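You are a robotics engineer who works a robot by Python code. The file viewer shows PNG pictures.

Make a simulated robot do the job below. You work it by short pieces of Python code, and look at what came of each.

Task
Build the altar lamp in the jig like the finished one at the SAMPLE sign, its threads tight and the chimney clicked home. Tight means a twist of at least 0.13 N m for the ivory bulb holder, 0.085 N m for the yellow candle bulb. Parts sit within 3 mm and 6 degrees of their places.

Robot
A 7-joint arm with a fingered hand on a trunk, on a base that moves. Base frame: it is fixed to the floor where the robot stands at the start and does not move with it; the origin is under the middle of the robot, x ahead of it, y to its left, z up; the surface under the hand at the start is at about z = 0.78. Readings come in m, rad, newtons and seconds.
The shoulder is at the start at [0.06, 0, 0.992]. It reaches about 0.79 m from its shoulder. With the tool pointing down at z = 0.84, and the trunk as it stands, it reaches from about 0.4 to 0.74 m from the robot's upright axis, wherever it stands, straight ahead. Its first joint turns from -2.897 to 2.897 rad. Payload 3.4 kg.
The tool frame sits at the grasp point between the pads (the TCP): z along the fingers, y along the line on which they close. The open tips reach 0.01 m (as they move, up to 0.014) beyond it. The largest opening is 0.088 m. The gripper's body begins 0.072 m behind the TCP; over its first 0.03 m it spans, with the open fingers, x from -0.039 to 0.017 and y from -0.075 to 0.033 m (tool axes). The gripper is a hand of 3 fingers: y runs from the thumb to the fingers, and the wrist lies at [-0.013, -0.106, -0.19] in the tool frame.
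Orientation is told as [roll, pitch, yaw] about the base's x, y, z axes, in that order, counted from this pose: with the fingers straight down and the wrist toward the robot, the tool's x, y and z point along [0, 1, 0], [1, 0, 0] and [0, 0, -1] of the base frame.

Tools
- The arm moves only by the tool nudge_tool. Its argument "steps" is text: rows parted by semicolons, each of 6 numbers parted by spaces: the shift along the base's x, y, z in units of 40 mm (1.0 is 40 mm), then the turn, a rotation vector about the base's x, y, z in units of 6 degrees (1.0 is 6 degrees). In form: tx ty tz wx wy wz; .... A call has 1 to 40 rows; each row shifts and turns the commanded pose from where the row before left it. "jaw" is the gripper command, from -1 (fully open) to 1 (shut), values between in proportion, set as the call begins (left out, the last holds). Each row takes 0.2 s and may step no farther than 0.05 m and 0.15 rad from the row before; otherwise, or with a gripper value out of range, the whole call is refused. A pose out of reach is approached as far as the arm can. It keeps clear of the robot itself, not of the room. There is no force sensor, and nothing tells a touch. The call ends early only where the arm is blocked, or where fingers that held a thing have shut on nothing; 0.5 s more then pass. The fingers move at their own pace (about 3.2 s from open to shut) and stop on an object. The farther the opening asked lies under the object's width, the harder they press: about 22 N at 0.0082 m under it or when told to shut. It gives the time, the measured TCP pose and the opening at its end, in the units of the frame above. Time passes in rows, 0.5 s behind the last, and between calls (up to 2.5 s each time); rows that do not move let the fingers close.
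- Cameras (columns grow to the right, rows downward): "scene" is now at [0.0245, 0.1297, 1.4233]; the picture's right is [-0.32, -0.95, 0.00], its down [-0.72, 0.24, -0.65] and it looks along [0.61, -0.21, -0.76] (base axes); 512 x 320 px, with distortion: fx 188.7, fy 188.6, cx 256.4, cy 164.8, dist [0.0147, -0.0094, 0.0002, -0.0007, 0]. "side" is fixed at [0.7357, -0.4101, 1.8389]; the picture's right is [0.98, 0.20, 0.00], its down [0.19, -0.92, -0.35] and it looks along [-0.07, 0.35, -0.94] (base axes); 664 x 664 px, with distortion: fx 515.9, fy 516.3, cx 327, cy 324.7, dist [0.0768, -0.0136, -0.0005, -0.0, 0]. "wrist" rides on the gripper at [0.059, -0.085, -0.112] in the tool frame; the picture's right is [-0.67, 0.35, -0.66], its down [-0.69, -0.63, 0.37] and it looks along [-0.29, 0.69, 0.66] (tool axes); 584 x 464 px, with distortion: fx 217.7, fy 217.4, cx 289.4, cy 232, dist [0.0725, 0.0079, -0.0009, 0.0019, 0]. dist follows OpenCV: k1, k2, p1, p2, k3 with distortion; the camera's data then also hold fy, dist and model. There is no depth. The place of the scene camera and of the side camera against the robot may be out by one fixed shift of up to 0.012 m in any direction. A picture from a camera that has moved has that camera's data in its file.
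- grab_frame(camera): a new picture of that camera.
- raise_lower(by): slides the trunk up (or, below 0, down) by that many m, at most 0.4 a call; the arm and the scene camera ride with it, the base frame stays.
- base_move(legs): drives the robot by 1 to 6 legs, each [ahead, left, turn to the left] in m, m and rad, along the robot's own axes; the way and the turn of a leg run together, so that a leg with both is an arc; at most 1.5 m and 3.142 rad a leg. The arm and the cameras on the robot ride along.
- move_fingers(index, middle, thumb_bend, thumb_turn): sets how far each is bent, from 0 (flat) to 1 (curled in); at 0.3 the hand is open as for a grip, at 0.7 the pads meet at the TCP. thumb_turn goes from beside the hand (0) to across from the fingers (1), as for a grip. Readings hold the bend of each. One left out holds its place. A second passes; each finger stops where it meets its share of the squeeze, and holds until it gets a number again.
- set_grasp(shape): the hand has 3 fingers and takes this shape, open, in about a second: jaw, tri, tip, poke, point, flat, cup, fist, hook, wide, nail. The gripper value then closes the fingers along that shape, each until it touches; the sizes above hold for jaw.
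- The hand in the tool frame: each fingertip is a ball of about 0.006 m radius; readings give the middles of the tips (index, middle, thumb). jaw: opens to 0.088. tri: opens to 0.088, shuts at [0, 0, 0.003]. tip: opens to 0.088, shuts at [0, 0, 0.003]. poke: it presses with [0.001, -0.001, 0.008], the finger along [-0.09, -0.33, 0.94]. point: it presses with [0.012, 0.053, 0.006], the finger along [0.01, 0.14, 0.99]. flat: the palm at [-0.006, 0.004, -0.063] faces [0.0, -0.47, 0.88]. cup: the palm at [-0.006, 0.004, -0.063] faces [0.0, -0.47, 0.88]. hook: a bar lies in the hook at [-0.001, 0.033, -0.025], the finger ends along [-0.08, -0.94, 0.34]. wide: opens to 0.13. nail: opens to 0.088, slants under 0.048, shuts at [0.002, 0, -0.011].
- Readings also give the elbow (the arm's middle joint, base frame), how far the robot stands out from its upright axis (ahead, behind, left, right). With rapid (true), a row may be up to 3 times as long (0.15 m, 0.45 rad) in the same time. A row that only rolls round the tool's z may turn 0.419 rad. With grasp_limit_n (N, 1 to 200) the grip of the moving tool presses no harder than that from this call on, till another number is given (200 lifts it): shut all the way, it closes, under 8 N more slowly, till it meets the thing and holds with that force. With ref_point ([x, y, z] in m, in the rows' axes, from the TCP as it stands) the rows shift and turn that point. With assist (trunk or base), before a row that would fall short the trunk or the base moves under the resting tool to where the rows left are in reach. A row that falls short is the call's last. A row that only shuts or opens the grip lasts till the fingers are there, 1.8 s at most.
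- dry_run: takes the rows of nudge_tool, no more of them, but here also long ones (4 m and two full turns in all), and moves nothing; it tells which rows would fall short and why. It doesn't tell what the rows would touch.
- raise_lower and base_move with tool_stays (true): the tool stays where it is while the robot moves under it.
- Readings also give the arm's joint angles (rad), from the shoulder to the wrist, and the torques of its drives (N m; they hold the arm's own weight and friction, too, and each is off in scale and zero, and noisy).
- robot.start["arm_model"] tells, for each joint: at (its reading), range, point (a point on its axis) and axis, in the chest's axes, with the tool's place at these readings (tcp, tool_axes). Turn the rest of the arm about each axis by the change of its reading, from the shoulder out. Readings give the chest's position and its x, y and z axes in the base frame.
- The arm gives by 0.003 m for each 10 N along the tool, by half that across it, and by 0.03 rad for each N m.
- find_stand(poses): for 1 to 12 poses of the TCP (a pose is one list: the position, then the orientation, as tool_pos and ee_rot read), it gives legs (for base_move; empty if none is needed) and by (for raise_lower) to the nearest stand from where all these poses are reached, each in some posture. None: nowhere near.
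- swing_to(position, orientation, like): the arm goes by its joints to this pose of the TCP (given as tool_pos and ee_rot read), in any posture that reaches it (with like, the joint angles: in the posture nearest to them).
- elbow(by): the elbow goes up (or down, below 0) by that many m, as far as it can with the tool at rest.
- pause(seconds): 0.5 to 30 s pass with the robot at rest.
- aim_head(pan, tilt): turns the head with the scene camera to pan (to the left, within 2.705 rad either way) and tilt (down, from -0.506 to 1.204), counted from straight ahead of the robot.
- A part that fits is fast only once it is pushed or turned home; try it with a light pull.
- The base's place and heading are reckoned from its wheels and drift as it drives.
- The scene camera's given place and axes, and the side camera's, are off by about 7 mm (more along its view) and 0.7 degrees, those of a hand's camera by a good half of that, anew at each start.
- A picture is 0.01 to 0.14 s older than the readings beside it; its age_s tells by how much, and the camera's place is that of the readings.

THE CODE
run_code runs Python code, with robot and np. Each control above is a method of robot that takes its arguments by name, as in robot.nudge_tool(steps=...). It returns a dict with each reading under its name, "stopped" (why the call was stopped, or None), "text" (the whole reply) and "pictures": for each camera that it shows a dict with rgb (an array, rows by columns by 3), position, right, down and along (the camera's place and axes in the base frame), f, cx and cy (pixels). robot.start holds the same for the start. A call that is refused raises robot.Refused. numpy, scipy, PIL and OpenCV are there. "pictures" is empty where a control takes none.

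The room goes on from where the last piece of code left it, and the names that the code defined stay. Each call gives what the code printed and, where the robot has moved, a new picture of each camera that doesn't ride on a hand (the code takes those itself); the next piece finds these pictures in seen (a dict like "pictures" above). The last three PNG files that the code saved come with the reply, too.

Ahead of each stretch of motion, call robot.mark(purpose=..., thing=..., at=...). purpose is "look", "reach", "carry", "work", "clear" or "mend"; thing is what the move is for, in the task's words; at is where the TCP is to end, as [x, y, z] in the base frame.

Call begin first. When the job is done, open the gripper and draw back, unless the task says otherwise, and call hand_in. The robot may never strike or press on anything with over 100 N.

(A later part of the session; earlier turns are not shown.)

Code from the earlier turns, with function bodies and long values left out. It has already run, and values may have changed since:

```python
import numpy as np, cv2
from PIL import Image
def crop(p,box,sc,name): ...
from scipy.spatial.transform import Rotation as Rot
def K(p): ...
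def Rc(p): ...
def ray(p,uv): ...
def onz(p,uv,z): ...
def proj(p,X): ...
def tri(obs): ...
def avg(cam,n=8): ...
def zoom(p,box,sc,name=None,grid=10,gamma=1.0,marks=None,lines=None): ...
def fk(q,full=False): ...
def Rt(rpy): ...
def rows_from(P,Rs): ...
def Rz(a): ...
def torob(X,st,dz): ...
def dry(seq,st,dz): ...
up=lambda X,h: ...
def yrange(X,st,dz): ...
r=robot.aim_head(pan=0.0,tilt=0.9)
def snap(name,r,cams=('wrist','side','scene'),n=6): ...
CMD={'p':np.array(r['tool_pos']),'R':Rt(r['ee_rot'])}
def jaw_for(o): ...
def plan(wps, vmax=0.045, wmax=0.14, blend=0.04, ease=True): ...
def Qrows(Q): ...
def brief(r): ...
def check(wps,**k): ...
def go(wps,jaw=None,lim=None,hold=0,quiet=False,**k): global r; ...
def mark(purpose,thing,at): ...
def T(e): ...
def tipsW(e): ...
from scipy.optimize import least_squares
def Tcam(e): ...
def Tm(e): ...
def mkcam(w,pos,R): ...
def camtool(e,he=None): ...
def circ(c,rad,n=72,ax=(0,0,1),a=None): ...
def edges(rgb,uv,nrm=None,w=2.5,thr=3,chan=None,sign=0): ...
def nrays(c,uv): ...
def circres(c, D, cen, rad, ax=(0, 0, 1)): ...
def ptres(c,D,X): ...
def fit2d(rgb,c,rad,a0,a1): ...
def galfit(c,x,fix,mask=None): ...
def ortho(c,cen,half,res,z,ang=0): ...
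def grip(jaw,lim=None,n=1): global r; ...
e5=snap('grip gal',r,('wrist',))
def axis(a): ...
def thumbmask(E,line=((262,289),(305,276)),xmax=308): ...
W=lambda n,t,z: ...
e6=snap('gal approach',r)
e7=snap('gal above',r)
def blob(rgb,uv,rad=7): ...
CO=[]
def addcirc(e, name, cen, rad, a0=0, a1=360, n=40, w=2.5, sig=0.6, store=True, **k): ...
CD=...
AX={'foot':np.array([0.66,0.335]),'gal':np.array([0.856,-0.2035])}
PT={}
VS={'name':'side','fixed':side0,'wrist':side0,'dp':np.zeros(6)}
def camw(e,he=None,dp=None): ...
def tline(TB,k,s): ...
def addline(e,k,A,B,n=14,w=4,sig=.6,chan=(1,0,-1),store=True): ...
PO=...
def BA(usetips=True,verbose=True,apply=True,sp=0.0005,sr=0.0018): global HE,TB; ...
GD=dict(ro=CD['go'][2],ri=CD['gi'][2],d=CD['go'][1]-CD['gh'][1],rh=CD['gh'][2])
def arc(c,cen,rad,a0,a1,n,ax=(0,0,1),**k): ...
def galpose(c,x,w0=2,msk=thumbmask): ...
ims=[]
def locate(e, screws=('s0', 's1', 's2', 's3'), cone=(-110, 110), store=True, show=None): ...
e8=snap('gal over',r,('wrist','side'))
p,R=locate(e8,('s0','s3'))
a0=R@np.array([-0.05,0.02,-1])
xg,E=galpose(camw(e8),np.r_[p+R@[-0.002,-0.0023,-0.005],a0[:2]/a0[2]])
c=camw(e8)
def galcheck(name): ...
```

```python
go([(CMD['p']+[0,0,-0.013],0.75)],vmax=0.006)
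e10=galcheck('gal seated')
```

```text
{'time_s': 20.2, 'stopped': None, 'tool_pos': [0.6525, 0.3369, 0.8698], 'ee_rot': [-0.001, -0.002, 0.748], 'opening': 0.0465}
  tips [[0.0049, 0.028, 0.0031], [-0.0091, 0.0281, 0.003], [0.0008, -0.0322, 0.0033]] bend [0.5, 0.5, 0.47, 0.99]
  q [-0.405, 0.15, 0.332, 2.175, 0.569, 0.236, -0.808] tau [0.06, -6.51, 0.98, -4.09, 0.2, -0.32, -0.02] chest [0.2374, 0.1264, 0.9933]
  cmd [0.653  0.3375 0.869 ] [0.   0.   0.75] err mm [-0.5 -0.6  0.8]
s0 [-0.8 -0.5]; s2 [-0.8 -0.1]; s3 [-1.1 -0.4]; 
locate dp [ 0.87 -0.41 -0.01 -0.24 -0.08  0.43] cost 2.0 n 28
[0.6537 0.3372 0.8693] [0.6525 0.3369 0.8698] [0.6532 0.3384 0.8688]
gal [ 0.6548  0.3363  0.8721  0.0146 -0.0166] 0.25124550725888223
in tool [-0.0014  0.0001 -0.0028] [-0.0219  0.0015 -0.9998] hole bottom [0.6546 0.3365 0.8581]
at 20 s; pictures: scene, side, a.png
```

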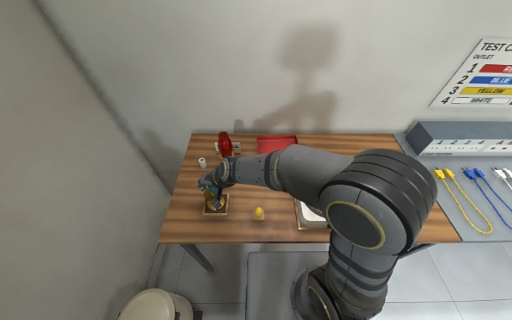

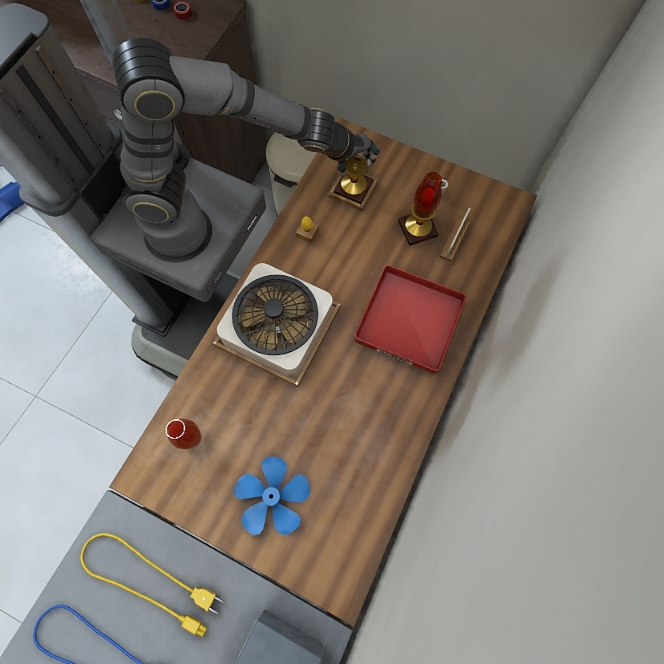

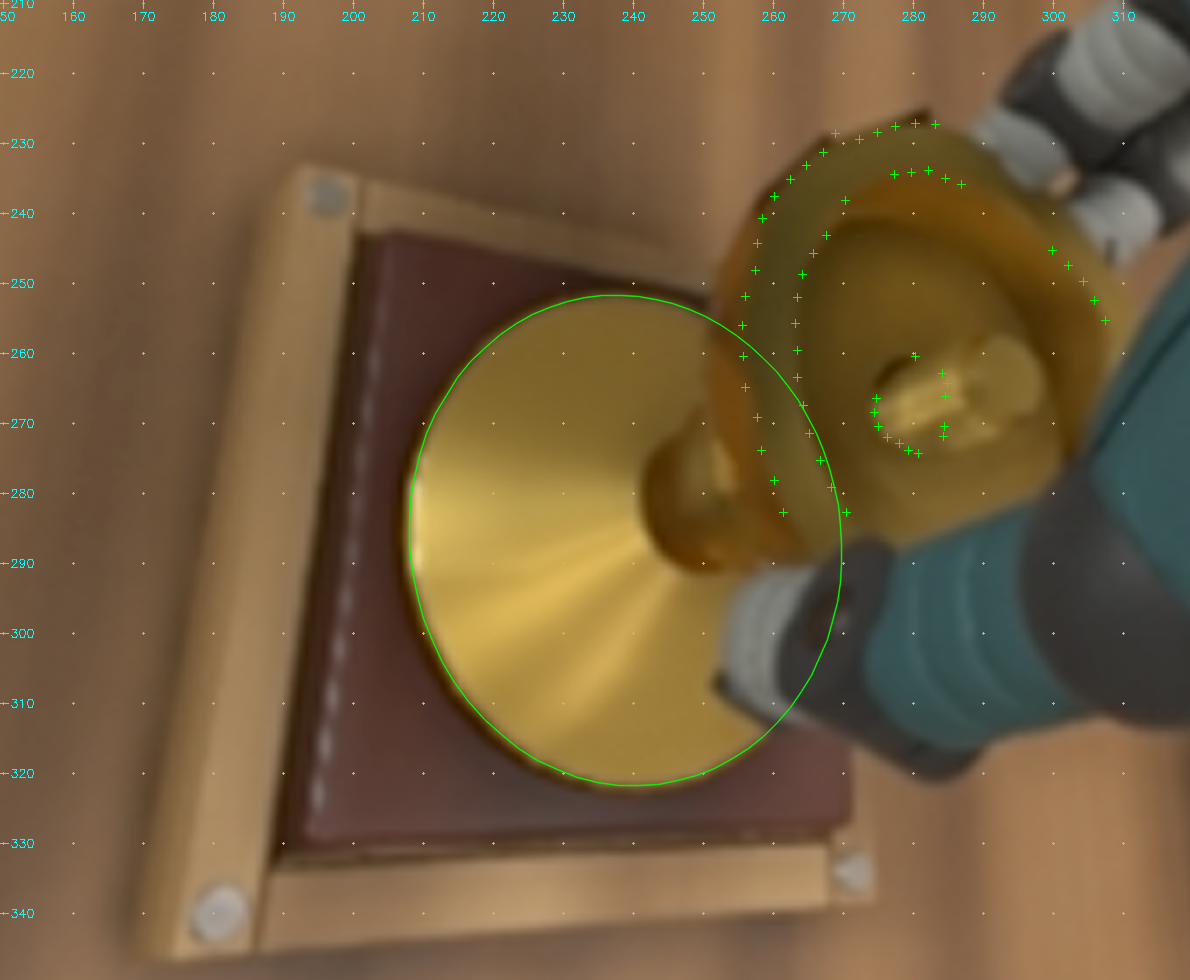

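```python
Ht=PT['htop'].copy()
mark('clear','brass gallery',CMD['p']+[0,0,0.04])
grip(jaw_for(0.070))
e11=snap('gal released',r,('wrist','side'))
go([(CMD['p']+[0,0,0.03],0.75),(CMD['p']+[0.02,0.008,0.05],0.6)],vmax=0.025,blend=0.015)
e12=snap('gal left',r,('wrist','side'))
mark('reach','ivory bulb holder',[Ht[0],Ht[1],0.808])
go([([0.76,0.385,0.92],0.05),([Ht[0]-0.004,Ht[1]+0.003,0.848],-0.24)],jaw=jaw_for(0.045),blend=0.05,vmax=0.035)
e13=snap('above holder',r,('wrist','side'))
a=zoom(e11['wrist'],(170,200,320,350),4,gamma=.8);b=zoom(e12['wrist'],(150,230,300,380),4,gamma=.8)
Image.fromarray(np.hstack([a,b])).save('a.png')
zoom(e13['wrist'],(0,0,584,464),2,'b.png',grid=0)
c=camw(e13)
zoom(c,(220,220,320,320),9,'c.png',lines=[proj(c,circ(Ht,0.011)),proj(c,circ([Ht[0],Ht[1],0.78],0.011))])
```

```text
{'time_s': 21.6, 'stopped': None, 'tool_pos': [0.6526, 0.3369, 0.8698], 'ee_rot': [-0.001, -0.002, 0.748], 'opening': 0.0693}
  tips [[0.0054, 0.041, 0.0034], [-0.0082, 0.0408, 0.0044], [0.0007, -0.0421, 0.0014]] bend [0.39, 0.38, 0.39, 0.99]
  q [-0.405, 0.15, 0.332, 2.175, 0.569, 0.236, -0.808] tau [-0.03, -6.48, 0.78, -4.26, 0.16, -0.26, 0.05] chest [0.2374, 0.1264, 0.9933]
  cmd [0.653  0.3375 0.869 ] [0.   0.   0.75] err mm [-0.4 -0.6  0.8]
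{'time_s': 23.7, 'stopped': None, 'tool_pos': [0.6719, 0.3453, 0.9193], 'ee_rot': [-0.001, -0.001, 0.602], 'opening': 0.0693}
  tips [[0.0054, 0.041, 0.0034], [-0.0082, 0.0408, 0.0044], [0.0007, -0.0421, 0.0014]] bend [0.39, 0.38, 0.39, 0.99]
  q [-0.569, 0.098, 0.202, 2.047, 0.11, 0.358, -0.187] tau [-0.37, -7.09, 0.72, -4.3, 0.03, -0.48, 0.12] chest [0.2374, 0.1264, 0.9933]
  cmd [0.673  0.3455 0.919 ] [0.  0.  0.6] err mm [-1.1 -0.2  0.3]
{'time_s': 26.1, 'stopped': None, 'tool_pos': [0.8535, 0.3667, 0.8475], 'ee_rot': [-0.001, 0.003, -0.241], 'opening': 0.0443}
  tips [[0.0058, 0.0277, 0.0037], [-0.0096, 0.0278, 0.0041], [-0.0005, -0.0285, 0.0026]] bend [0.5, 0.49, 0.5, 1.0]
  q [-0.897, 0.915, -0.192, 1.056, -0.431, 0.757, 1.049] tau [0.33, -12.67, -0.08, -4.84, -0.12, -0.24, 0.03] chest [0.2378, 0.1267, 0.9933]
  cmd [0.8545 0.3686 0.848 ] [ 0.    0.   -0.24] err mm [-1.0222 -1.9457 -0.5   ]
at 26 s; pictures: scene, side, a.png, b.png, c.png
```

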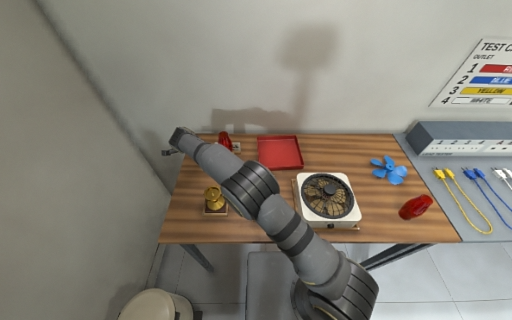

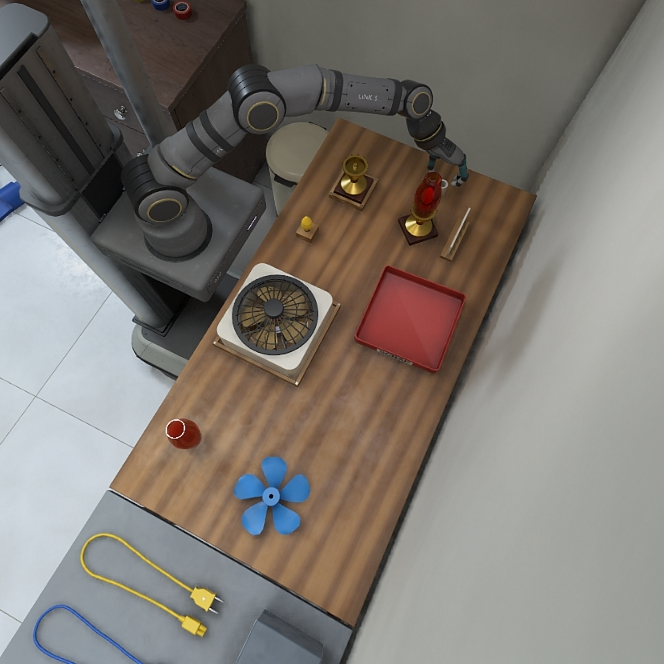

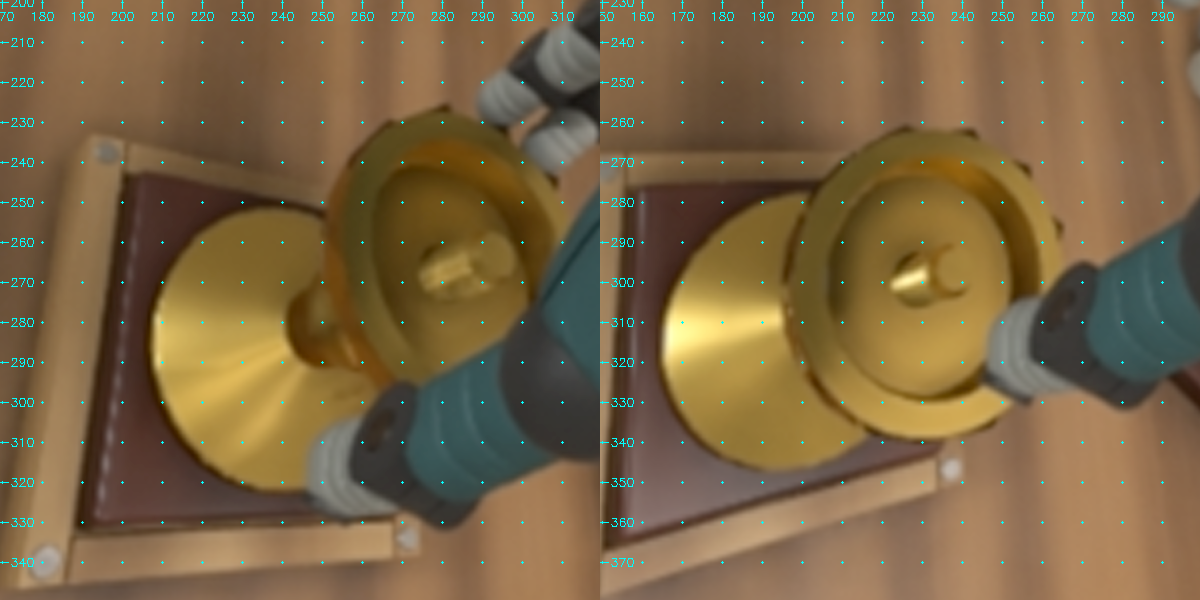

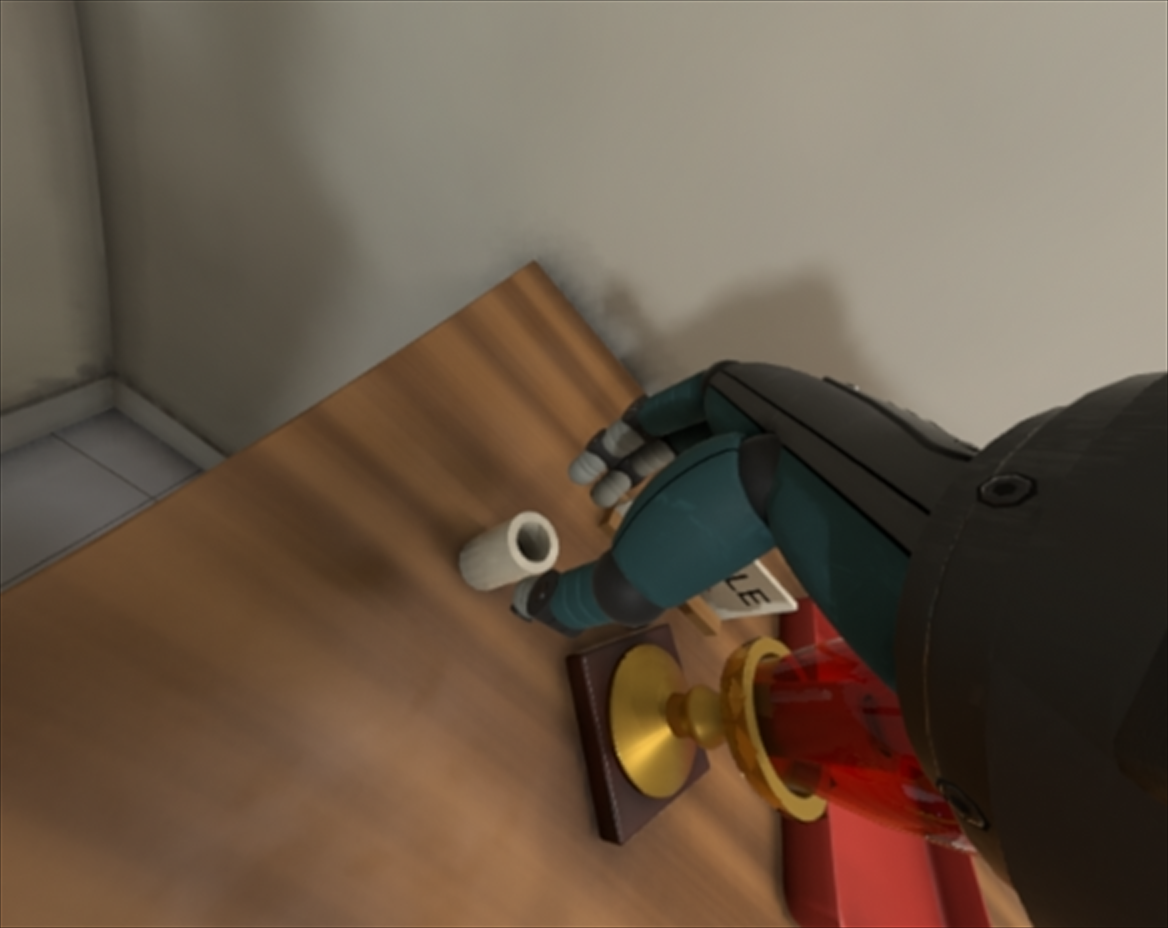

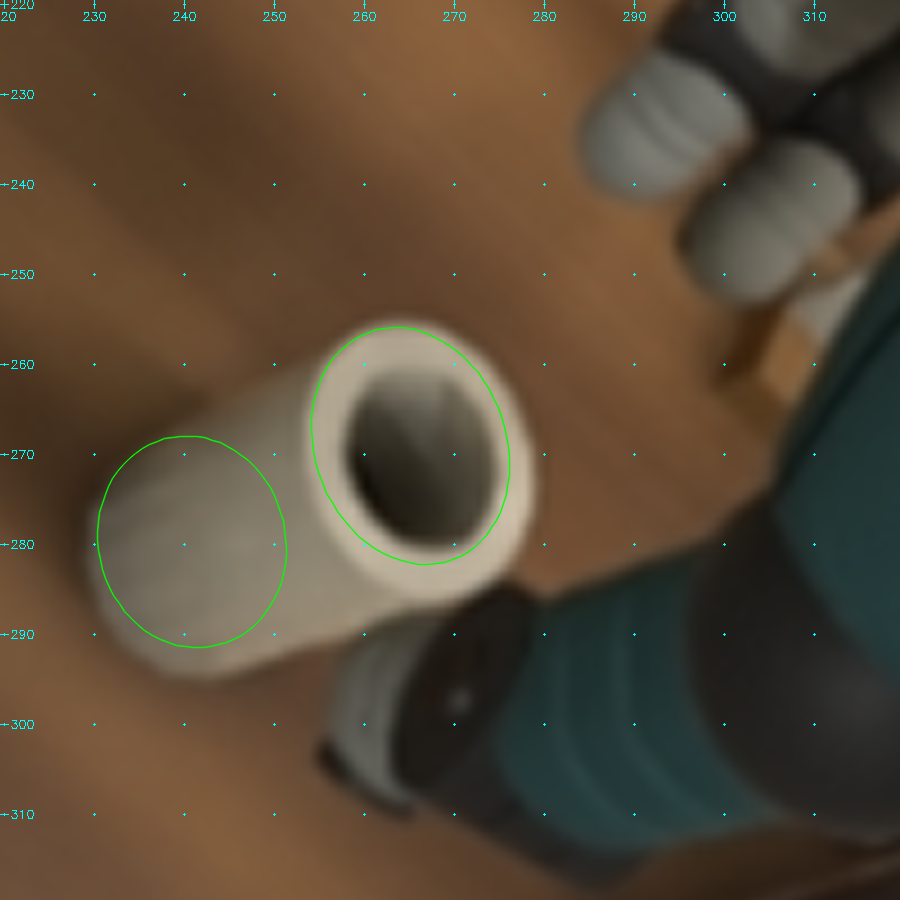

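```python
c=camw(e13);c6=camw(e6)
locate(e12,('s0','s2','s3'),cone=(-70,70))
AX['holder']=Ht[:2].copy();CD.update(ho=('holder',0.82,0.0125),hi=('holder',0.82,0.008),hb=('holder',0.78,0.0125))
E=[addcirc(e13,'ho',onz(c,(266,271),0.82),0.0127,chan=(1,1,1),sign=-1,w=1.5),addcirc(e13,'hi',onz(c,(266.3,270.7),0.82),0.008,n=24,chan=(1,1,1),sign=1,w=1.5),
addcirc(e13,'hb',onz(c,(241,281.5),0.78),0.0125,-70,70,n=16,chan=(0,0,1),sign=-1,w=1.5)]
E6=[addcirc(e6,'ho',onz(c6,(248.5,158),0.82),0.0127,n=20,chan=(1,1,1),sign=-1,w=1.5),addcirc(e6,'hb',np.r_[onz(c6,(248.5,158),0.82)[:2],0.78],0.0125,-70,70,n=10,chan=(0,0,1),sign=-1,w=1.5)]
PO.append((e13,'htop',np.array([266.3,270.7]),.4))
sm=onz(c,(327,359),0.809);print(sm)
AX['sample']=sm[:2].copy();CD.update(scone=('sample',0.795,0.0307),sgo=('sample',0.86,0.0284),stop=('sample',0.972,0.018))
E+=[addcirc(e13,'scone',onz(c,(327,358),0.795),0.031,-130,130,chan=(1,1,-1),sign=-1,w=5)]
cs=camw(VS);c7=camw(e7)
Es=[addcirc(VS,'scone',onz(cs,(418,224.6),0.795),0.031,-100,100,n=20,chan=(1,1,-1),sign=-1,w=2.5)]
E7=[addcirc(e7,'scone',onz(c,(327,358),0.795),0.031,-30,110,n=20,chan=(1,1,-1),sign=-1,w=4)]
addline(e13,3,(3,294),(260,134));addline(e13,1,(272,135),(320,193))
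BA()
zoom(c,(280,300,500,450),5,'a.png',marks=np.vstack(E),gamma=.7)
zoom(c7,(290,275,450,375),7,'b.png',marks=np.vstack(E7),gamma=.7)
```

```text
s0 [-1.  -0.4]; s2 [-0.5 -0.4]; s3 [-0.8 -0.5]; 
locate dp [ 0.43 -0.73  0.01  0.03 -0.17 -0.36] cost 1.5 n 30
above holder ho [0.8574 0.3646 0.82  ] 0.0127 38 0.11
above holder hi [0.8574 0.3646 0.82  ] 0.0084 24 0.12
above holder hb [0.8571 0.3648 0.78  ] 0.0122 16 0.13
gal approach ho [0.8581 0.3652 0.82  ] 0.0129 20 0.12
gal approach hb [0.8579 0.3651 0.78  ] 0.0123 10 0.07
[0.8156 0.2734 0.809 ]
above holder scone [0.8212 0.2571 0.795 ] 0.0314 40 0.11
side scone [0.8208 0.2628 0.795 ] 0.0309 20 0.16
gal above scone [0.8245 0.2606 0.795 ] 0.0319 19 0.13
above holder 3 14 0.13 [array([0.6482, 0.6722]), array([0.9226, 0.6715])]
above holder 1 14 0.17 [array([0.9441, 0.6612]), array([0.9444, 0.5459])]
HE mm/mrad [-1.1924 -8.8915 -3.7     0.8514  4.1887  2.4196] sd [0.5921 0.6818 1.0853 1.5541 1.2783 1.7728] cost 52.94414010030492 1401
table [ 0.4129  0.9414 -0.3366  0.6729 -0.2632  0.7804] [0.0008 0.0008 0.0014 0.001  0.0012 0.0012]
   gal approach [ 0.1  0.3  0.3  0.9 -1.2 -0.2]
   gal above [-0.5  0.3 -0.1  0.5  1.1 -0.1]
   side [ 6.8  4.7  6.5 -5.   1.6  1. ]
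   above gal [ 0.1 -0.2  0.   0.1  0.1 -0.2]
   near gal [ 0.5  0.   0.2 -0.3 -0.1 -0.2]
   at gal [-0.6  0.1 -0.2 -0.2  0.1  0. ]
   stand [-0.  -0.  -0.2 -0.4  1.1  0.5]
   scene [-5.   6.   4.8 -3.6 -7.  -5.5]
   gal over [ 0.4  0.2  0.1  0.2 -0.4 -0.2]
   gal enter [-0.8 -0.8 -0.4 -0.8  0.4  0.3]
   gal seated [ 0.5  0.1  0.1 -0.  -0.3  0.4]
   gal left [ 0.2 -0.3  0.  -0.2 -0.2 -0.2]
   above holder [-0.   0.1 -0.   0.4 -0.1 -0.2]
   galc [ 0.8532 -0.2     0.7936]
   htop [0.8561 0.3654 0.8209]
   s0 [0.6234 0.3854 0.7975]
   s1 [0.702  0.3641 0.7975]
   s2 [0.681  0.2854 0.7975]
   s3 [0.6024 0.3065 0.7975]
   foot [0.6522 0.3353] [0.0008 0.0005]
   gal [ 0.853  -0.1994] [0.0007 0.001 ]
   holder [0.8563 0.3654] [0.0008 0.0007]
   sample [0.8197 0.261 ] [0.0007 0.0006]
   collar [0.8614 0.014 ] [0.0013 0.0001]
   cone [0.8097 0.0308] [0.0013 0.0001]
   gh [0.7843 0.0052] [0.0016 0.0001]
   gi [0.7943 0.0228] [0.0015 0.0002]
   go [0.7943 0.0284] [0.0015 0.0002]
   hb [0.7811 0.0123] [0.0014 0.0004]
   hi [0.8212 0.0084] [0.0012 0.0001]
   ho [0.8212 0.0127] [0.0012 0.0001]
   scone [0.7986 0.0308] [0.0012 0.0001]
   stud [0.8781 0.0039] [0.0014 0.0002]
at 26 s; pictures: a.png, b.png
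```

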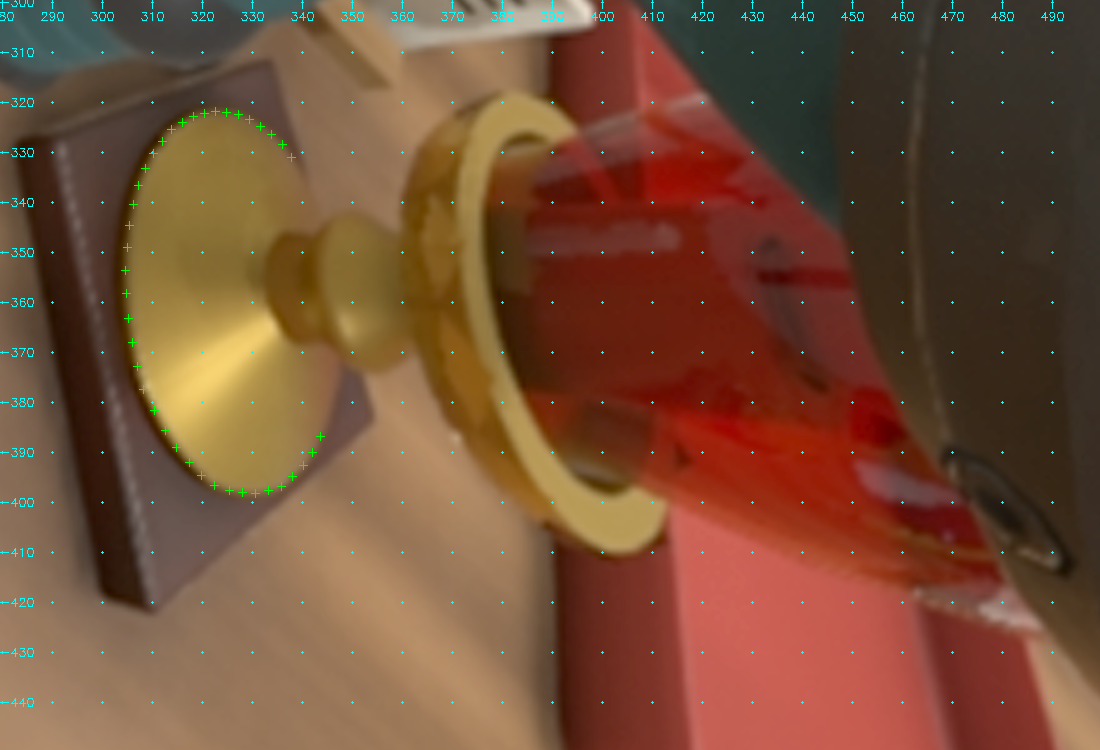

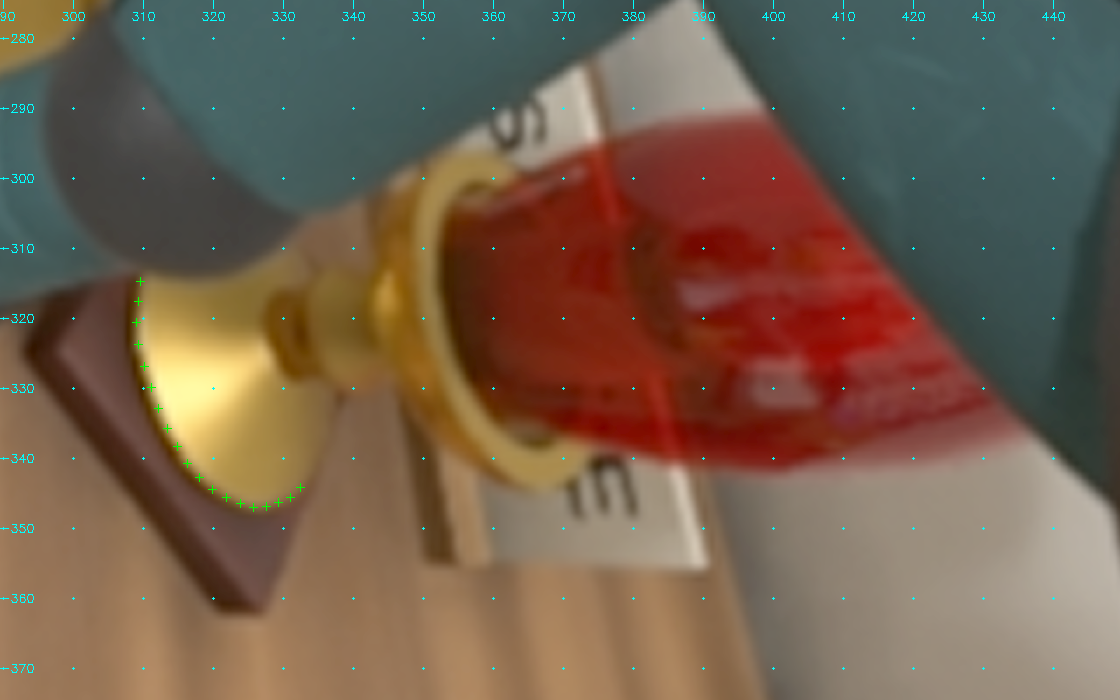

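```python
mark('reach','ivory bulb holder',[0.8567,0.3669,0.809])
go([([0.8568,0.3678,0.835],-0.24),([0.8568,0.3678,0.8095],-0.24)],vmax=0.02,blend=0.008)
e14=snap('at holder',r,('wrist',))
HD=dict(ro=CD['ho'][2],ri=CD['hi'][2],L=0.040,rb=0.0124)
def sil(c,A,B,rad,s0,s1,n):
    # silhouette lines of a cylinder from A to B: two lists of picture points and outward normals
    ax=(B-A)/np.linalg.norm(B-A);v=c['position']-A;v-=ax*(v@ax);d=np.linalg.norm(v);v/=d;u=np.cross(ax,v);ca=rad/d;out=[]
    for sg in (1,-1):
        nn=ca*v+sg*np.sqrt(1-ca*ca)*u
        X=A+np.outer(np.linspace(s0,s1,n),B-A)+rad*nn
        uv=proj(c,X);t=np.gradient(uv,axis=0);nr=np.c_[t[:,1],-t[:,0]];nr/=np.linalg.norm(nr,axis=1)[:,None]
        if np.mean(np.sum(nr*(proj(c,X+nn*1e-3)-uv),1))<0: nr=-nr
        out.append((uv,nr))
    return out
def cylres(c,D,A,ax,rad):
    d=D@np.array([c['right'],c['down'],c['along']]);n=np.cross(d,ax);n/=np.linalg.norm(n,axis=1)[:,None]
    return (np.abs(n@(A-c['position']))-rad)/np.linalg.norm(A-c['position'])*c['f']
def holderpose(c,x,msk=lambda E:E,w0=3,bottom=True,prior=None):
    for it in range(4):
        w=[w0,2,1.3,1.2][it];ax=axis(x[3:5]);Bt=x[:3]-ax*HD['L']
        Ei=msk(arc(c,x[:3],HD['ri'],0,345,24,ax,w=w,chan=(1,1,1),sign=1,thr=10))
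        Eo=msk(arc(c,x[:3],HD['ro'],0,350,36,ax,w=w,chan=(1,1,1),sign=-1,thr=10))
        Eb=msk(arc(c,Bt,HD['rb'],-75,75,18,ax,w=w,chan=(-.5,0,1),sign=-1,thr=2))
        Es=msk(np.vstack([edges(c['rgb'],uv,nr,w=w,chan=(-.5,0,1),sign=-1,thr=2).reshape(-1,2) for uv,nr in sil(c,x[:3],Bt,0.0125,0.1,0.9,12)]))
        Di,Do,Db,Ds=[nrays(c,E) if len(E) else np.zeros((0,3)) for E in (Ei,Eo,Eb,Es)]
        def f(x):
            ax=axis(x[3:5]);return np.r_[circres(c,Do,x[:3],HD['ro'],ax),circres(c,Di,x[:3],HD['ri'],ax),circres(c,Db,x[:3]-ax*HD['L'],HD['rb'],ax)*bottom,cylres(c,Ds,x[:3],ax,0.0125),prior(x) if prior else []]
        s=least_squares(f,x,loss='cauchy',f_scale=[1,.5,.3,.3][it],x_scale=[1e-3]*3+[.02]*2);x=s.x
    print('holder top',x,'bottom',x[:3]-axis(x[3:])*HD['L'],'res',np.median(np.abs(s.fun)).round(2),[len(E) for E in (Ei,Eo,Eb,Es)])
    return x,np.vstack([Ei,Eo,Eb,Es])
xh,E=holderpose(camw(e14),np.r_[AX['holder'],0.8212,0,0])
p,R=Tm(e14);print('in tool',R.T@(xh[:3]-p))
zoom(camw(e14),(235,215,335,315),9,'a.png',marks=E,gamma=.8)
```

```text
{'time_s': 27.1, 'stopped': None, 'tool_pos': [0.8569, 0.3666, 0.808], 'ee_rot': [-0.001, 0.003, -0.241], 'opening': 0.0443}
  tips [[0.0058, 0.0277, 0.0037], [-0.0096, 0.0278, 0.0041], [-0.0005, -0.0285, 0.0026]] bend [0.5, 0.49, 0.5, 1.0]
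  q [-0.902, 0.993, -0.208, 1.052, -0.44, 0.691, 1.093] tau [-0.01, -12.75, -0.7, -4.23, -0.2, -0.29, 0.09] chest [0.2378, 0.1267, 0.9933]
  cmd [0.8568 0.3678 0.8095] [ 0.    0.   -0.24] err mm [ 0.1 -1.2 -1.5]
holder top [ 0.8568  0.3649  0.8208  0.0018 -0.0017] bottom [0.8567 0.365  0.7808] res 0.09 [23, 27, 16, 20]
in tool [-0.0016 -0.0002 -0.0127]
at 27 s; pictures: scene, side, a.png
```

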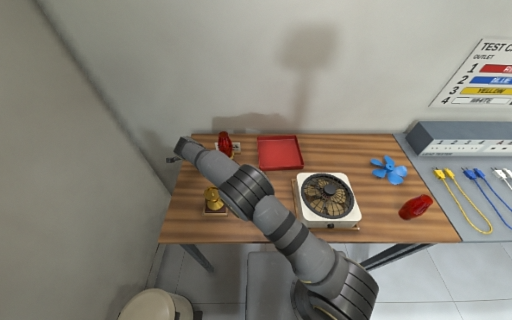

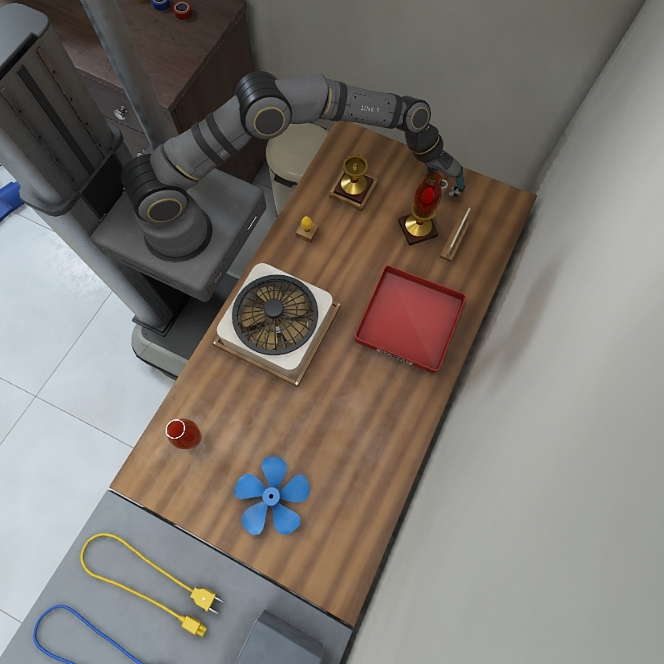

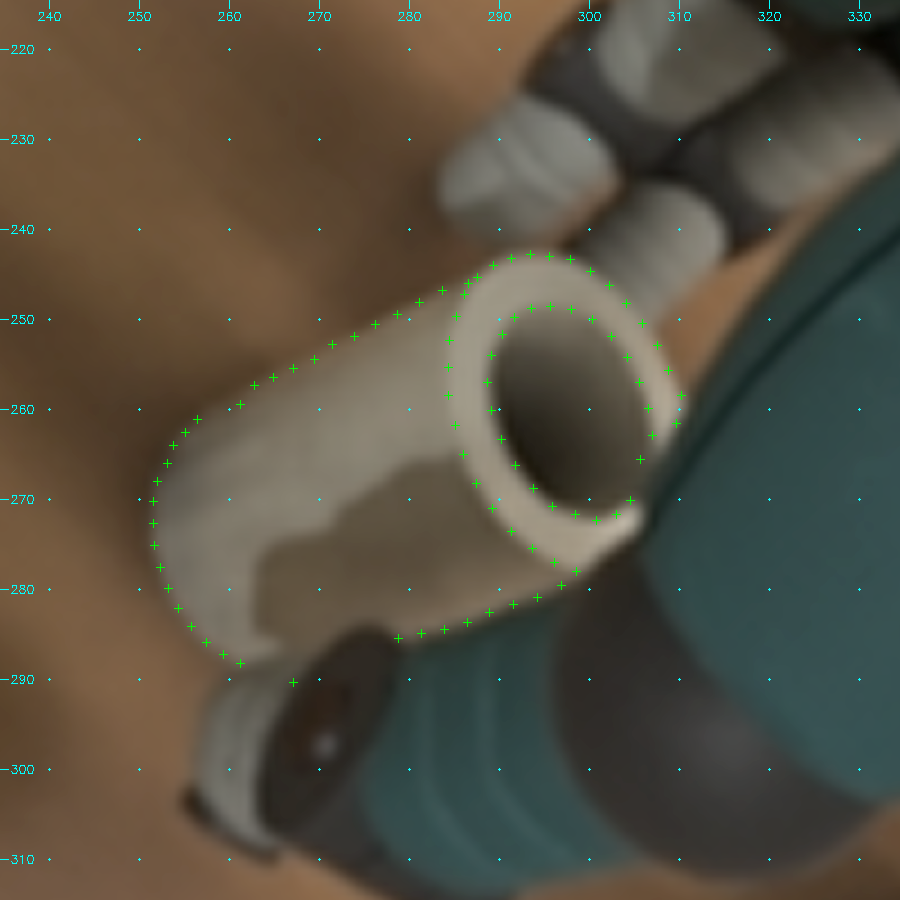

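```python
grip(1,15)
e15=snap('grip holder',r,('wrist',))
from matplotlib.path import Path as MP
```

```text
{'time_s': 28.8, 'stopped': None, 'tool_pos': [0.8569, 0.3666, 0.8076], 'ee_rot': [-0.001, 0.003, -0.241], 'opening': 0.0162}
  tips [[0.0059, 0.0124, 0.0029], [-0.0092, 0.0127, 0.004], [-0.0004, -0.0171, 0.0021]] bend [0.64, 0.63, 0.6, 1.0]
  q [-0.902, 0.993, -0.208, 1.052, -0.44, 0.691, 1.093] tau [0.18, -12.99, -0.6, -4.67, -0.2, -0.22, 0.04] chest [0.2378, 0.1267, 0.9933]
  cmd [0.8568 0.3678 0.8095] [ 0.    0.   -0.24] err mm [ 0.1 -1.2 -1.9]
Traceback (most recent call last):
  File "code31", line 4, in <module>
    from matplotlib.path import Path as MP
ModuleNotFoundError: No module named 'matplotlib'
at 29 s; pictures: scene, side
```

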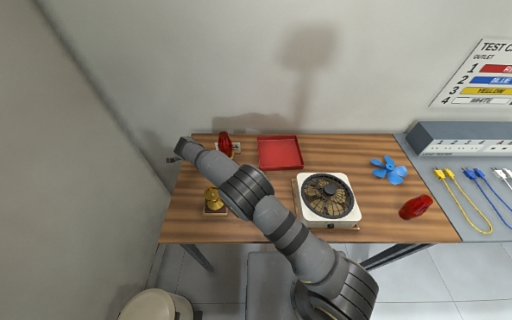

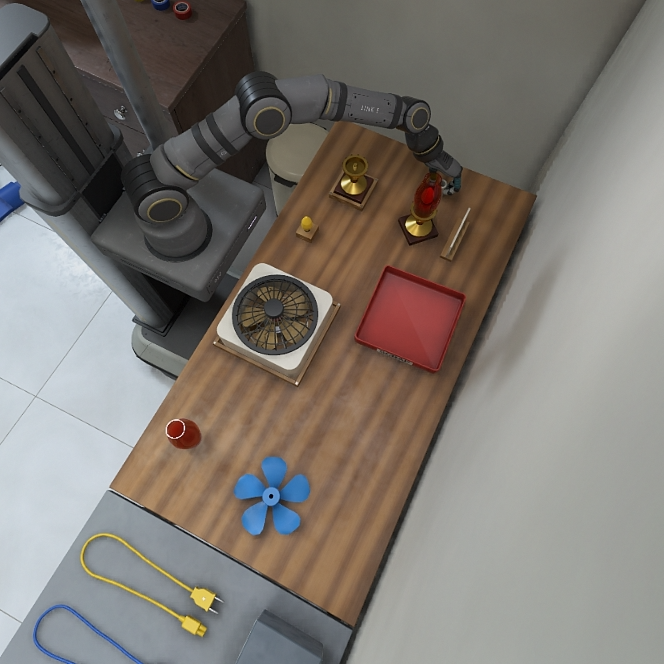

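```python
def polymask(*polys):
    def m(E):
        if not len(E): return np.zeros((0,2))
        return E[[all(cv2.pointPolygonTest(np.array(P,np.float32),(float(u),float(v)),False)<0 for P in polys) for u,v in E]]
    return m
hm=polymask([(262,290),(264,278),(278,272),(298,272),(304,264),(311,252),(340,250),(340,330),(262,330)],[(272,254),(274,235),(300,225),(315,245),(304,249),(290,244)])
xh,E=holderpose(camw(e15),xh,hm)
p,R=Tm(e15);print('in tool',R.T@(xh[:3]-p),R.T@axis(xh[3:]))
zoom(camw(e15),(235,215,335,315),9,'a.png',marks=E,gamma=.8)
```

```text
holder top [ 0.8548  0.3649  0.8212  0.0162 -0.0209] bottom [0.8541 0.3657 0.7812] res 0.08 [15, 13, 16, 12]
in tool [-0.0021 -0.0021 -0.0134] [-0.0172  0.0173 -0.9997]
at 29 s; pictures: a.png
```

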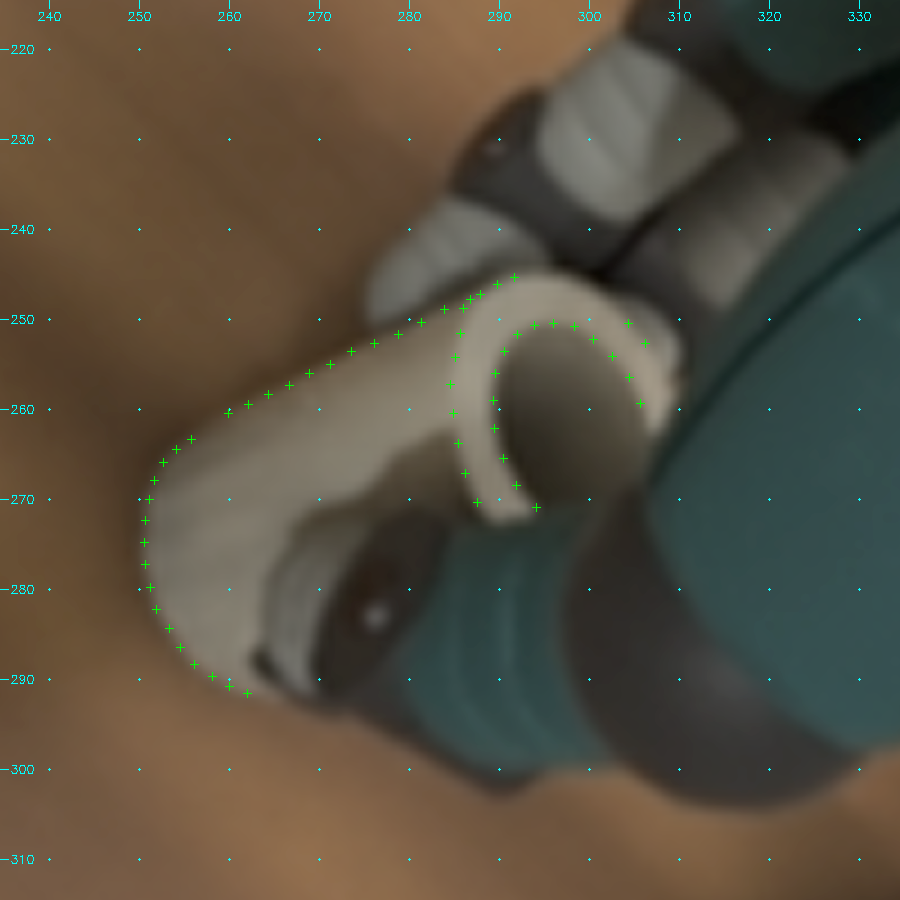

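```python
F=AX['foot'].copy()
hb_t=R.T@(xh[:3]-axis(xh[3:])*0.04-p);print(hb_t)
Y0=2.9
tp=np.r_[F,0.892]-Rt([0,0,Y0])@hb_t
wps=[([0.855,0.369,0.87],-0.2),([0.80,0.372,0.94],0.4),([0.70,0.35,0.94],1.9),(tp,Y0)]
check(wps,wmax=0.145)
mark('carry','ivory bulb holder',np.r_[tp[:2],0.90])
go(wps,wmax=0.145,vmax=0.035)
e16=snap('holder above',r)
zoom(e16['wrist'],(0,0,584,464),2,'b.png',grid=0)
c=camw(e16)
zoom(c,(150,210,320,350),7,'a.png',gamma=.8,marks=proj(c,[PT['s%d'%i] for i in range(4)]),lines=[proj(c,circ(np.r_[AX['foot'],CD[n][1]],CD[n][2])) for n in ('cone','stud')]+[proj(c,circ(np.r_[F,0.8748],0.0284))])
```

```text
[-0.0014 -0.0028  0.0266]
25 rows; every row is in reach
{'time_s': 34.6, 'stopped': None, 'tool_pos': [0.6499, 0.3351, 0.9192], 'ee_rot': [0.0, 0.004, 2.898], 'opening': 0.0155}
  tips [[0.005, 0.0118, 0.0022], [-0.0099, 0.0133, 0.0041], [-0.0003, -0.0181, 0.0036]] bend [0.65, 0.63, 0.6, 1.0]
  q [-0.152, 0.942, 1.016, 1.15, -0.216, 1.754, -2.096] tau [-0.31, -10.61, 3.95, -3.53, 0.45, 0.4, 0.08] chest [0.2378, 0.1264, 0.9933]
  cmd [0.6491 0.3346 0.9186] [0.  0.  2.9] err mm [0.8133 0.5324 0.5819]
at 35 s; pictures: scene, side, b.png, a.png
```

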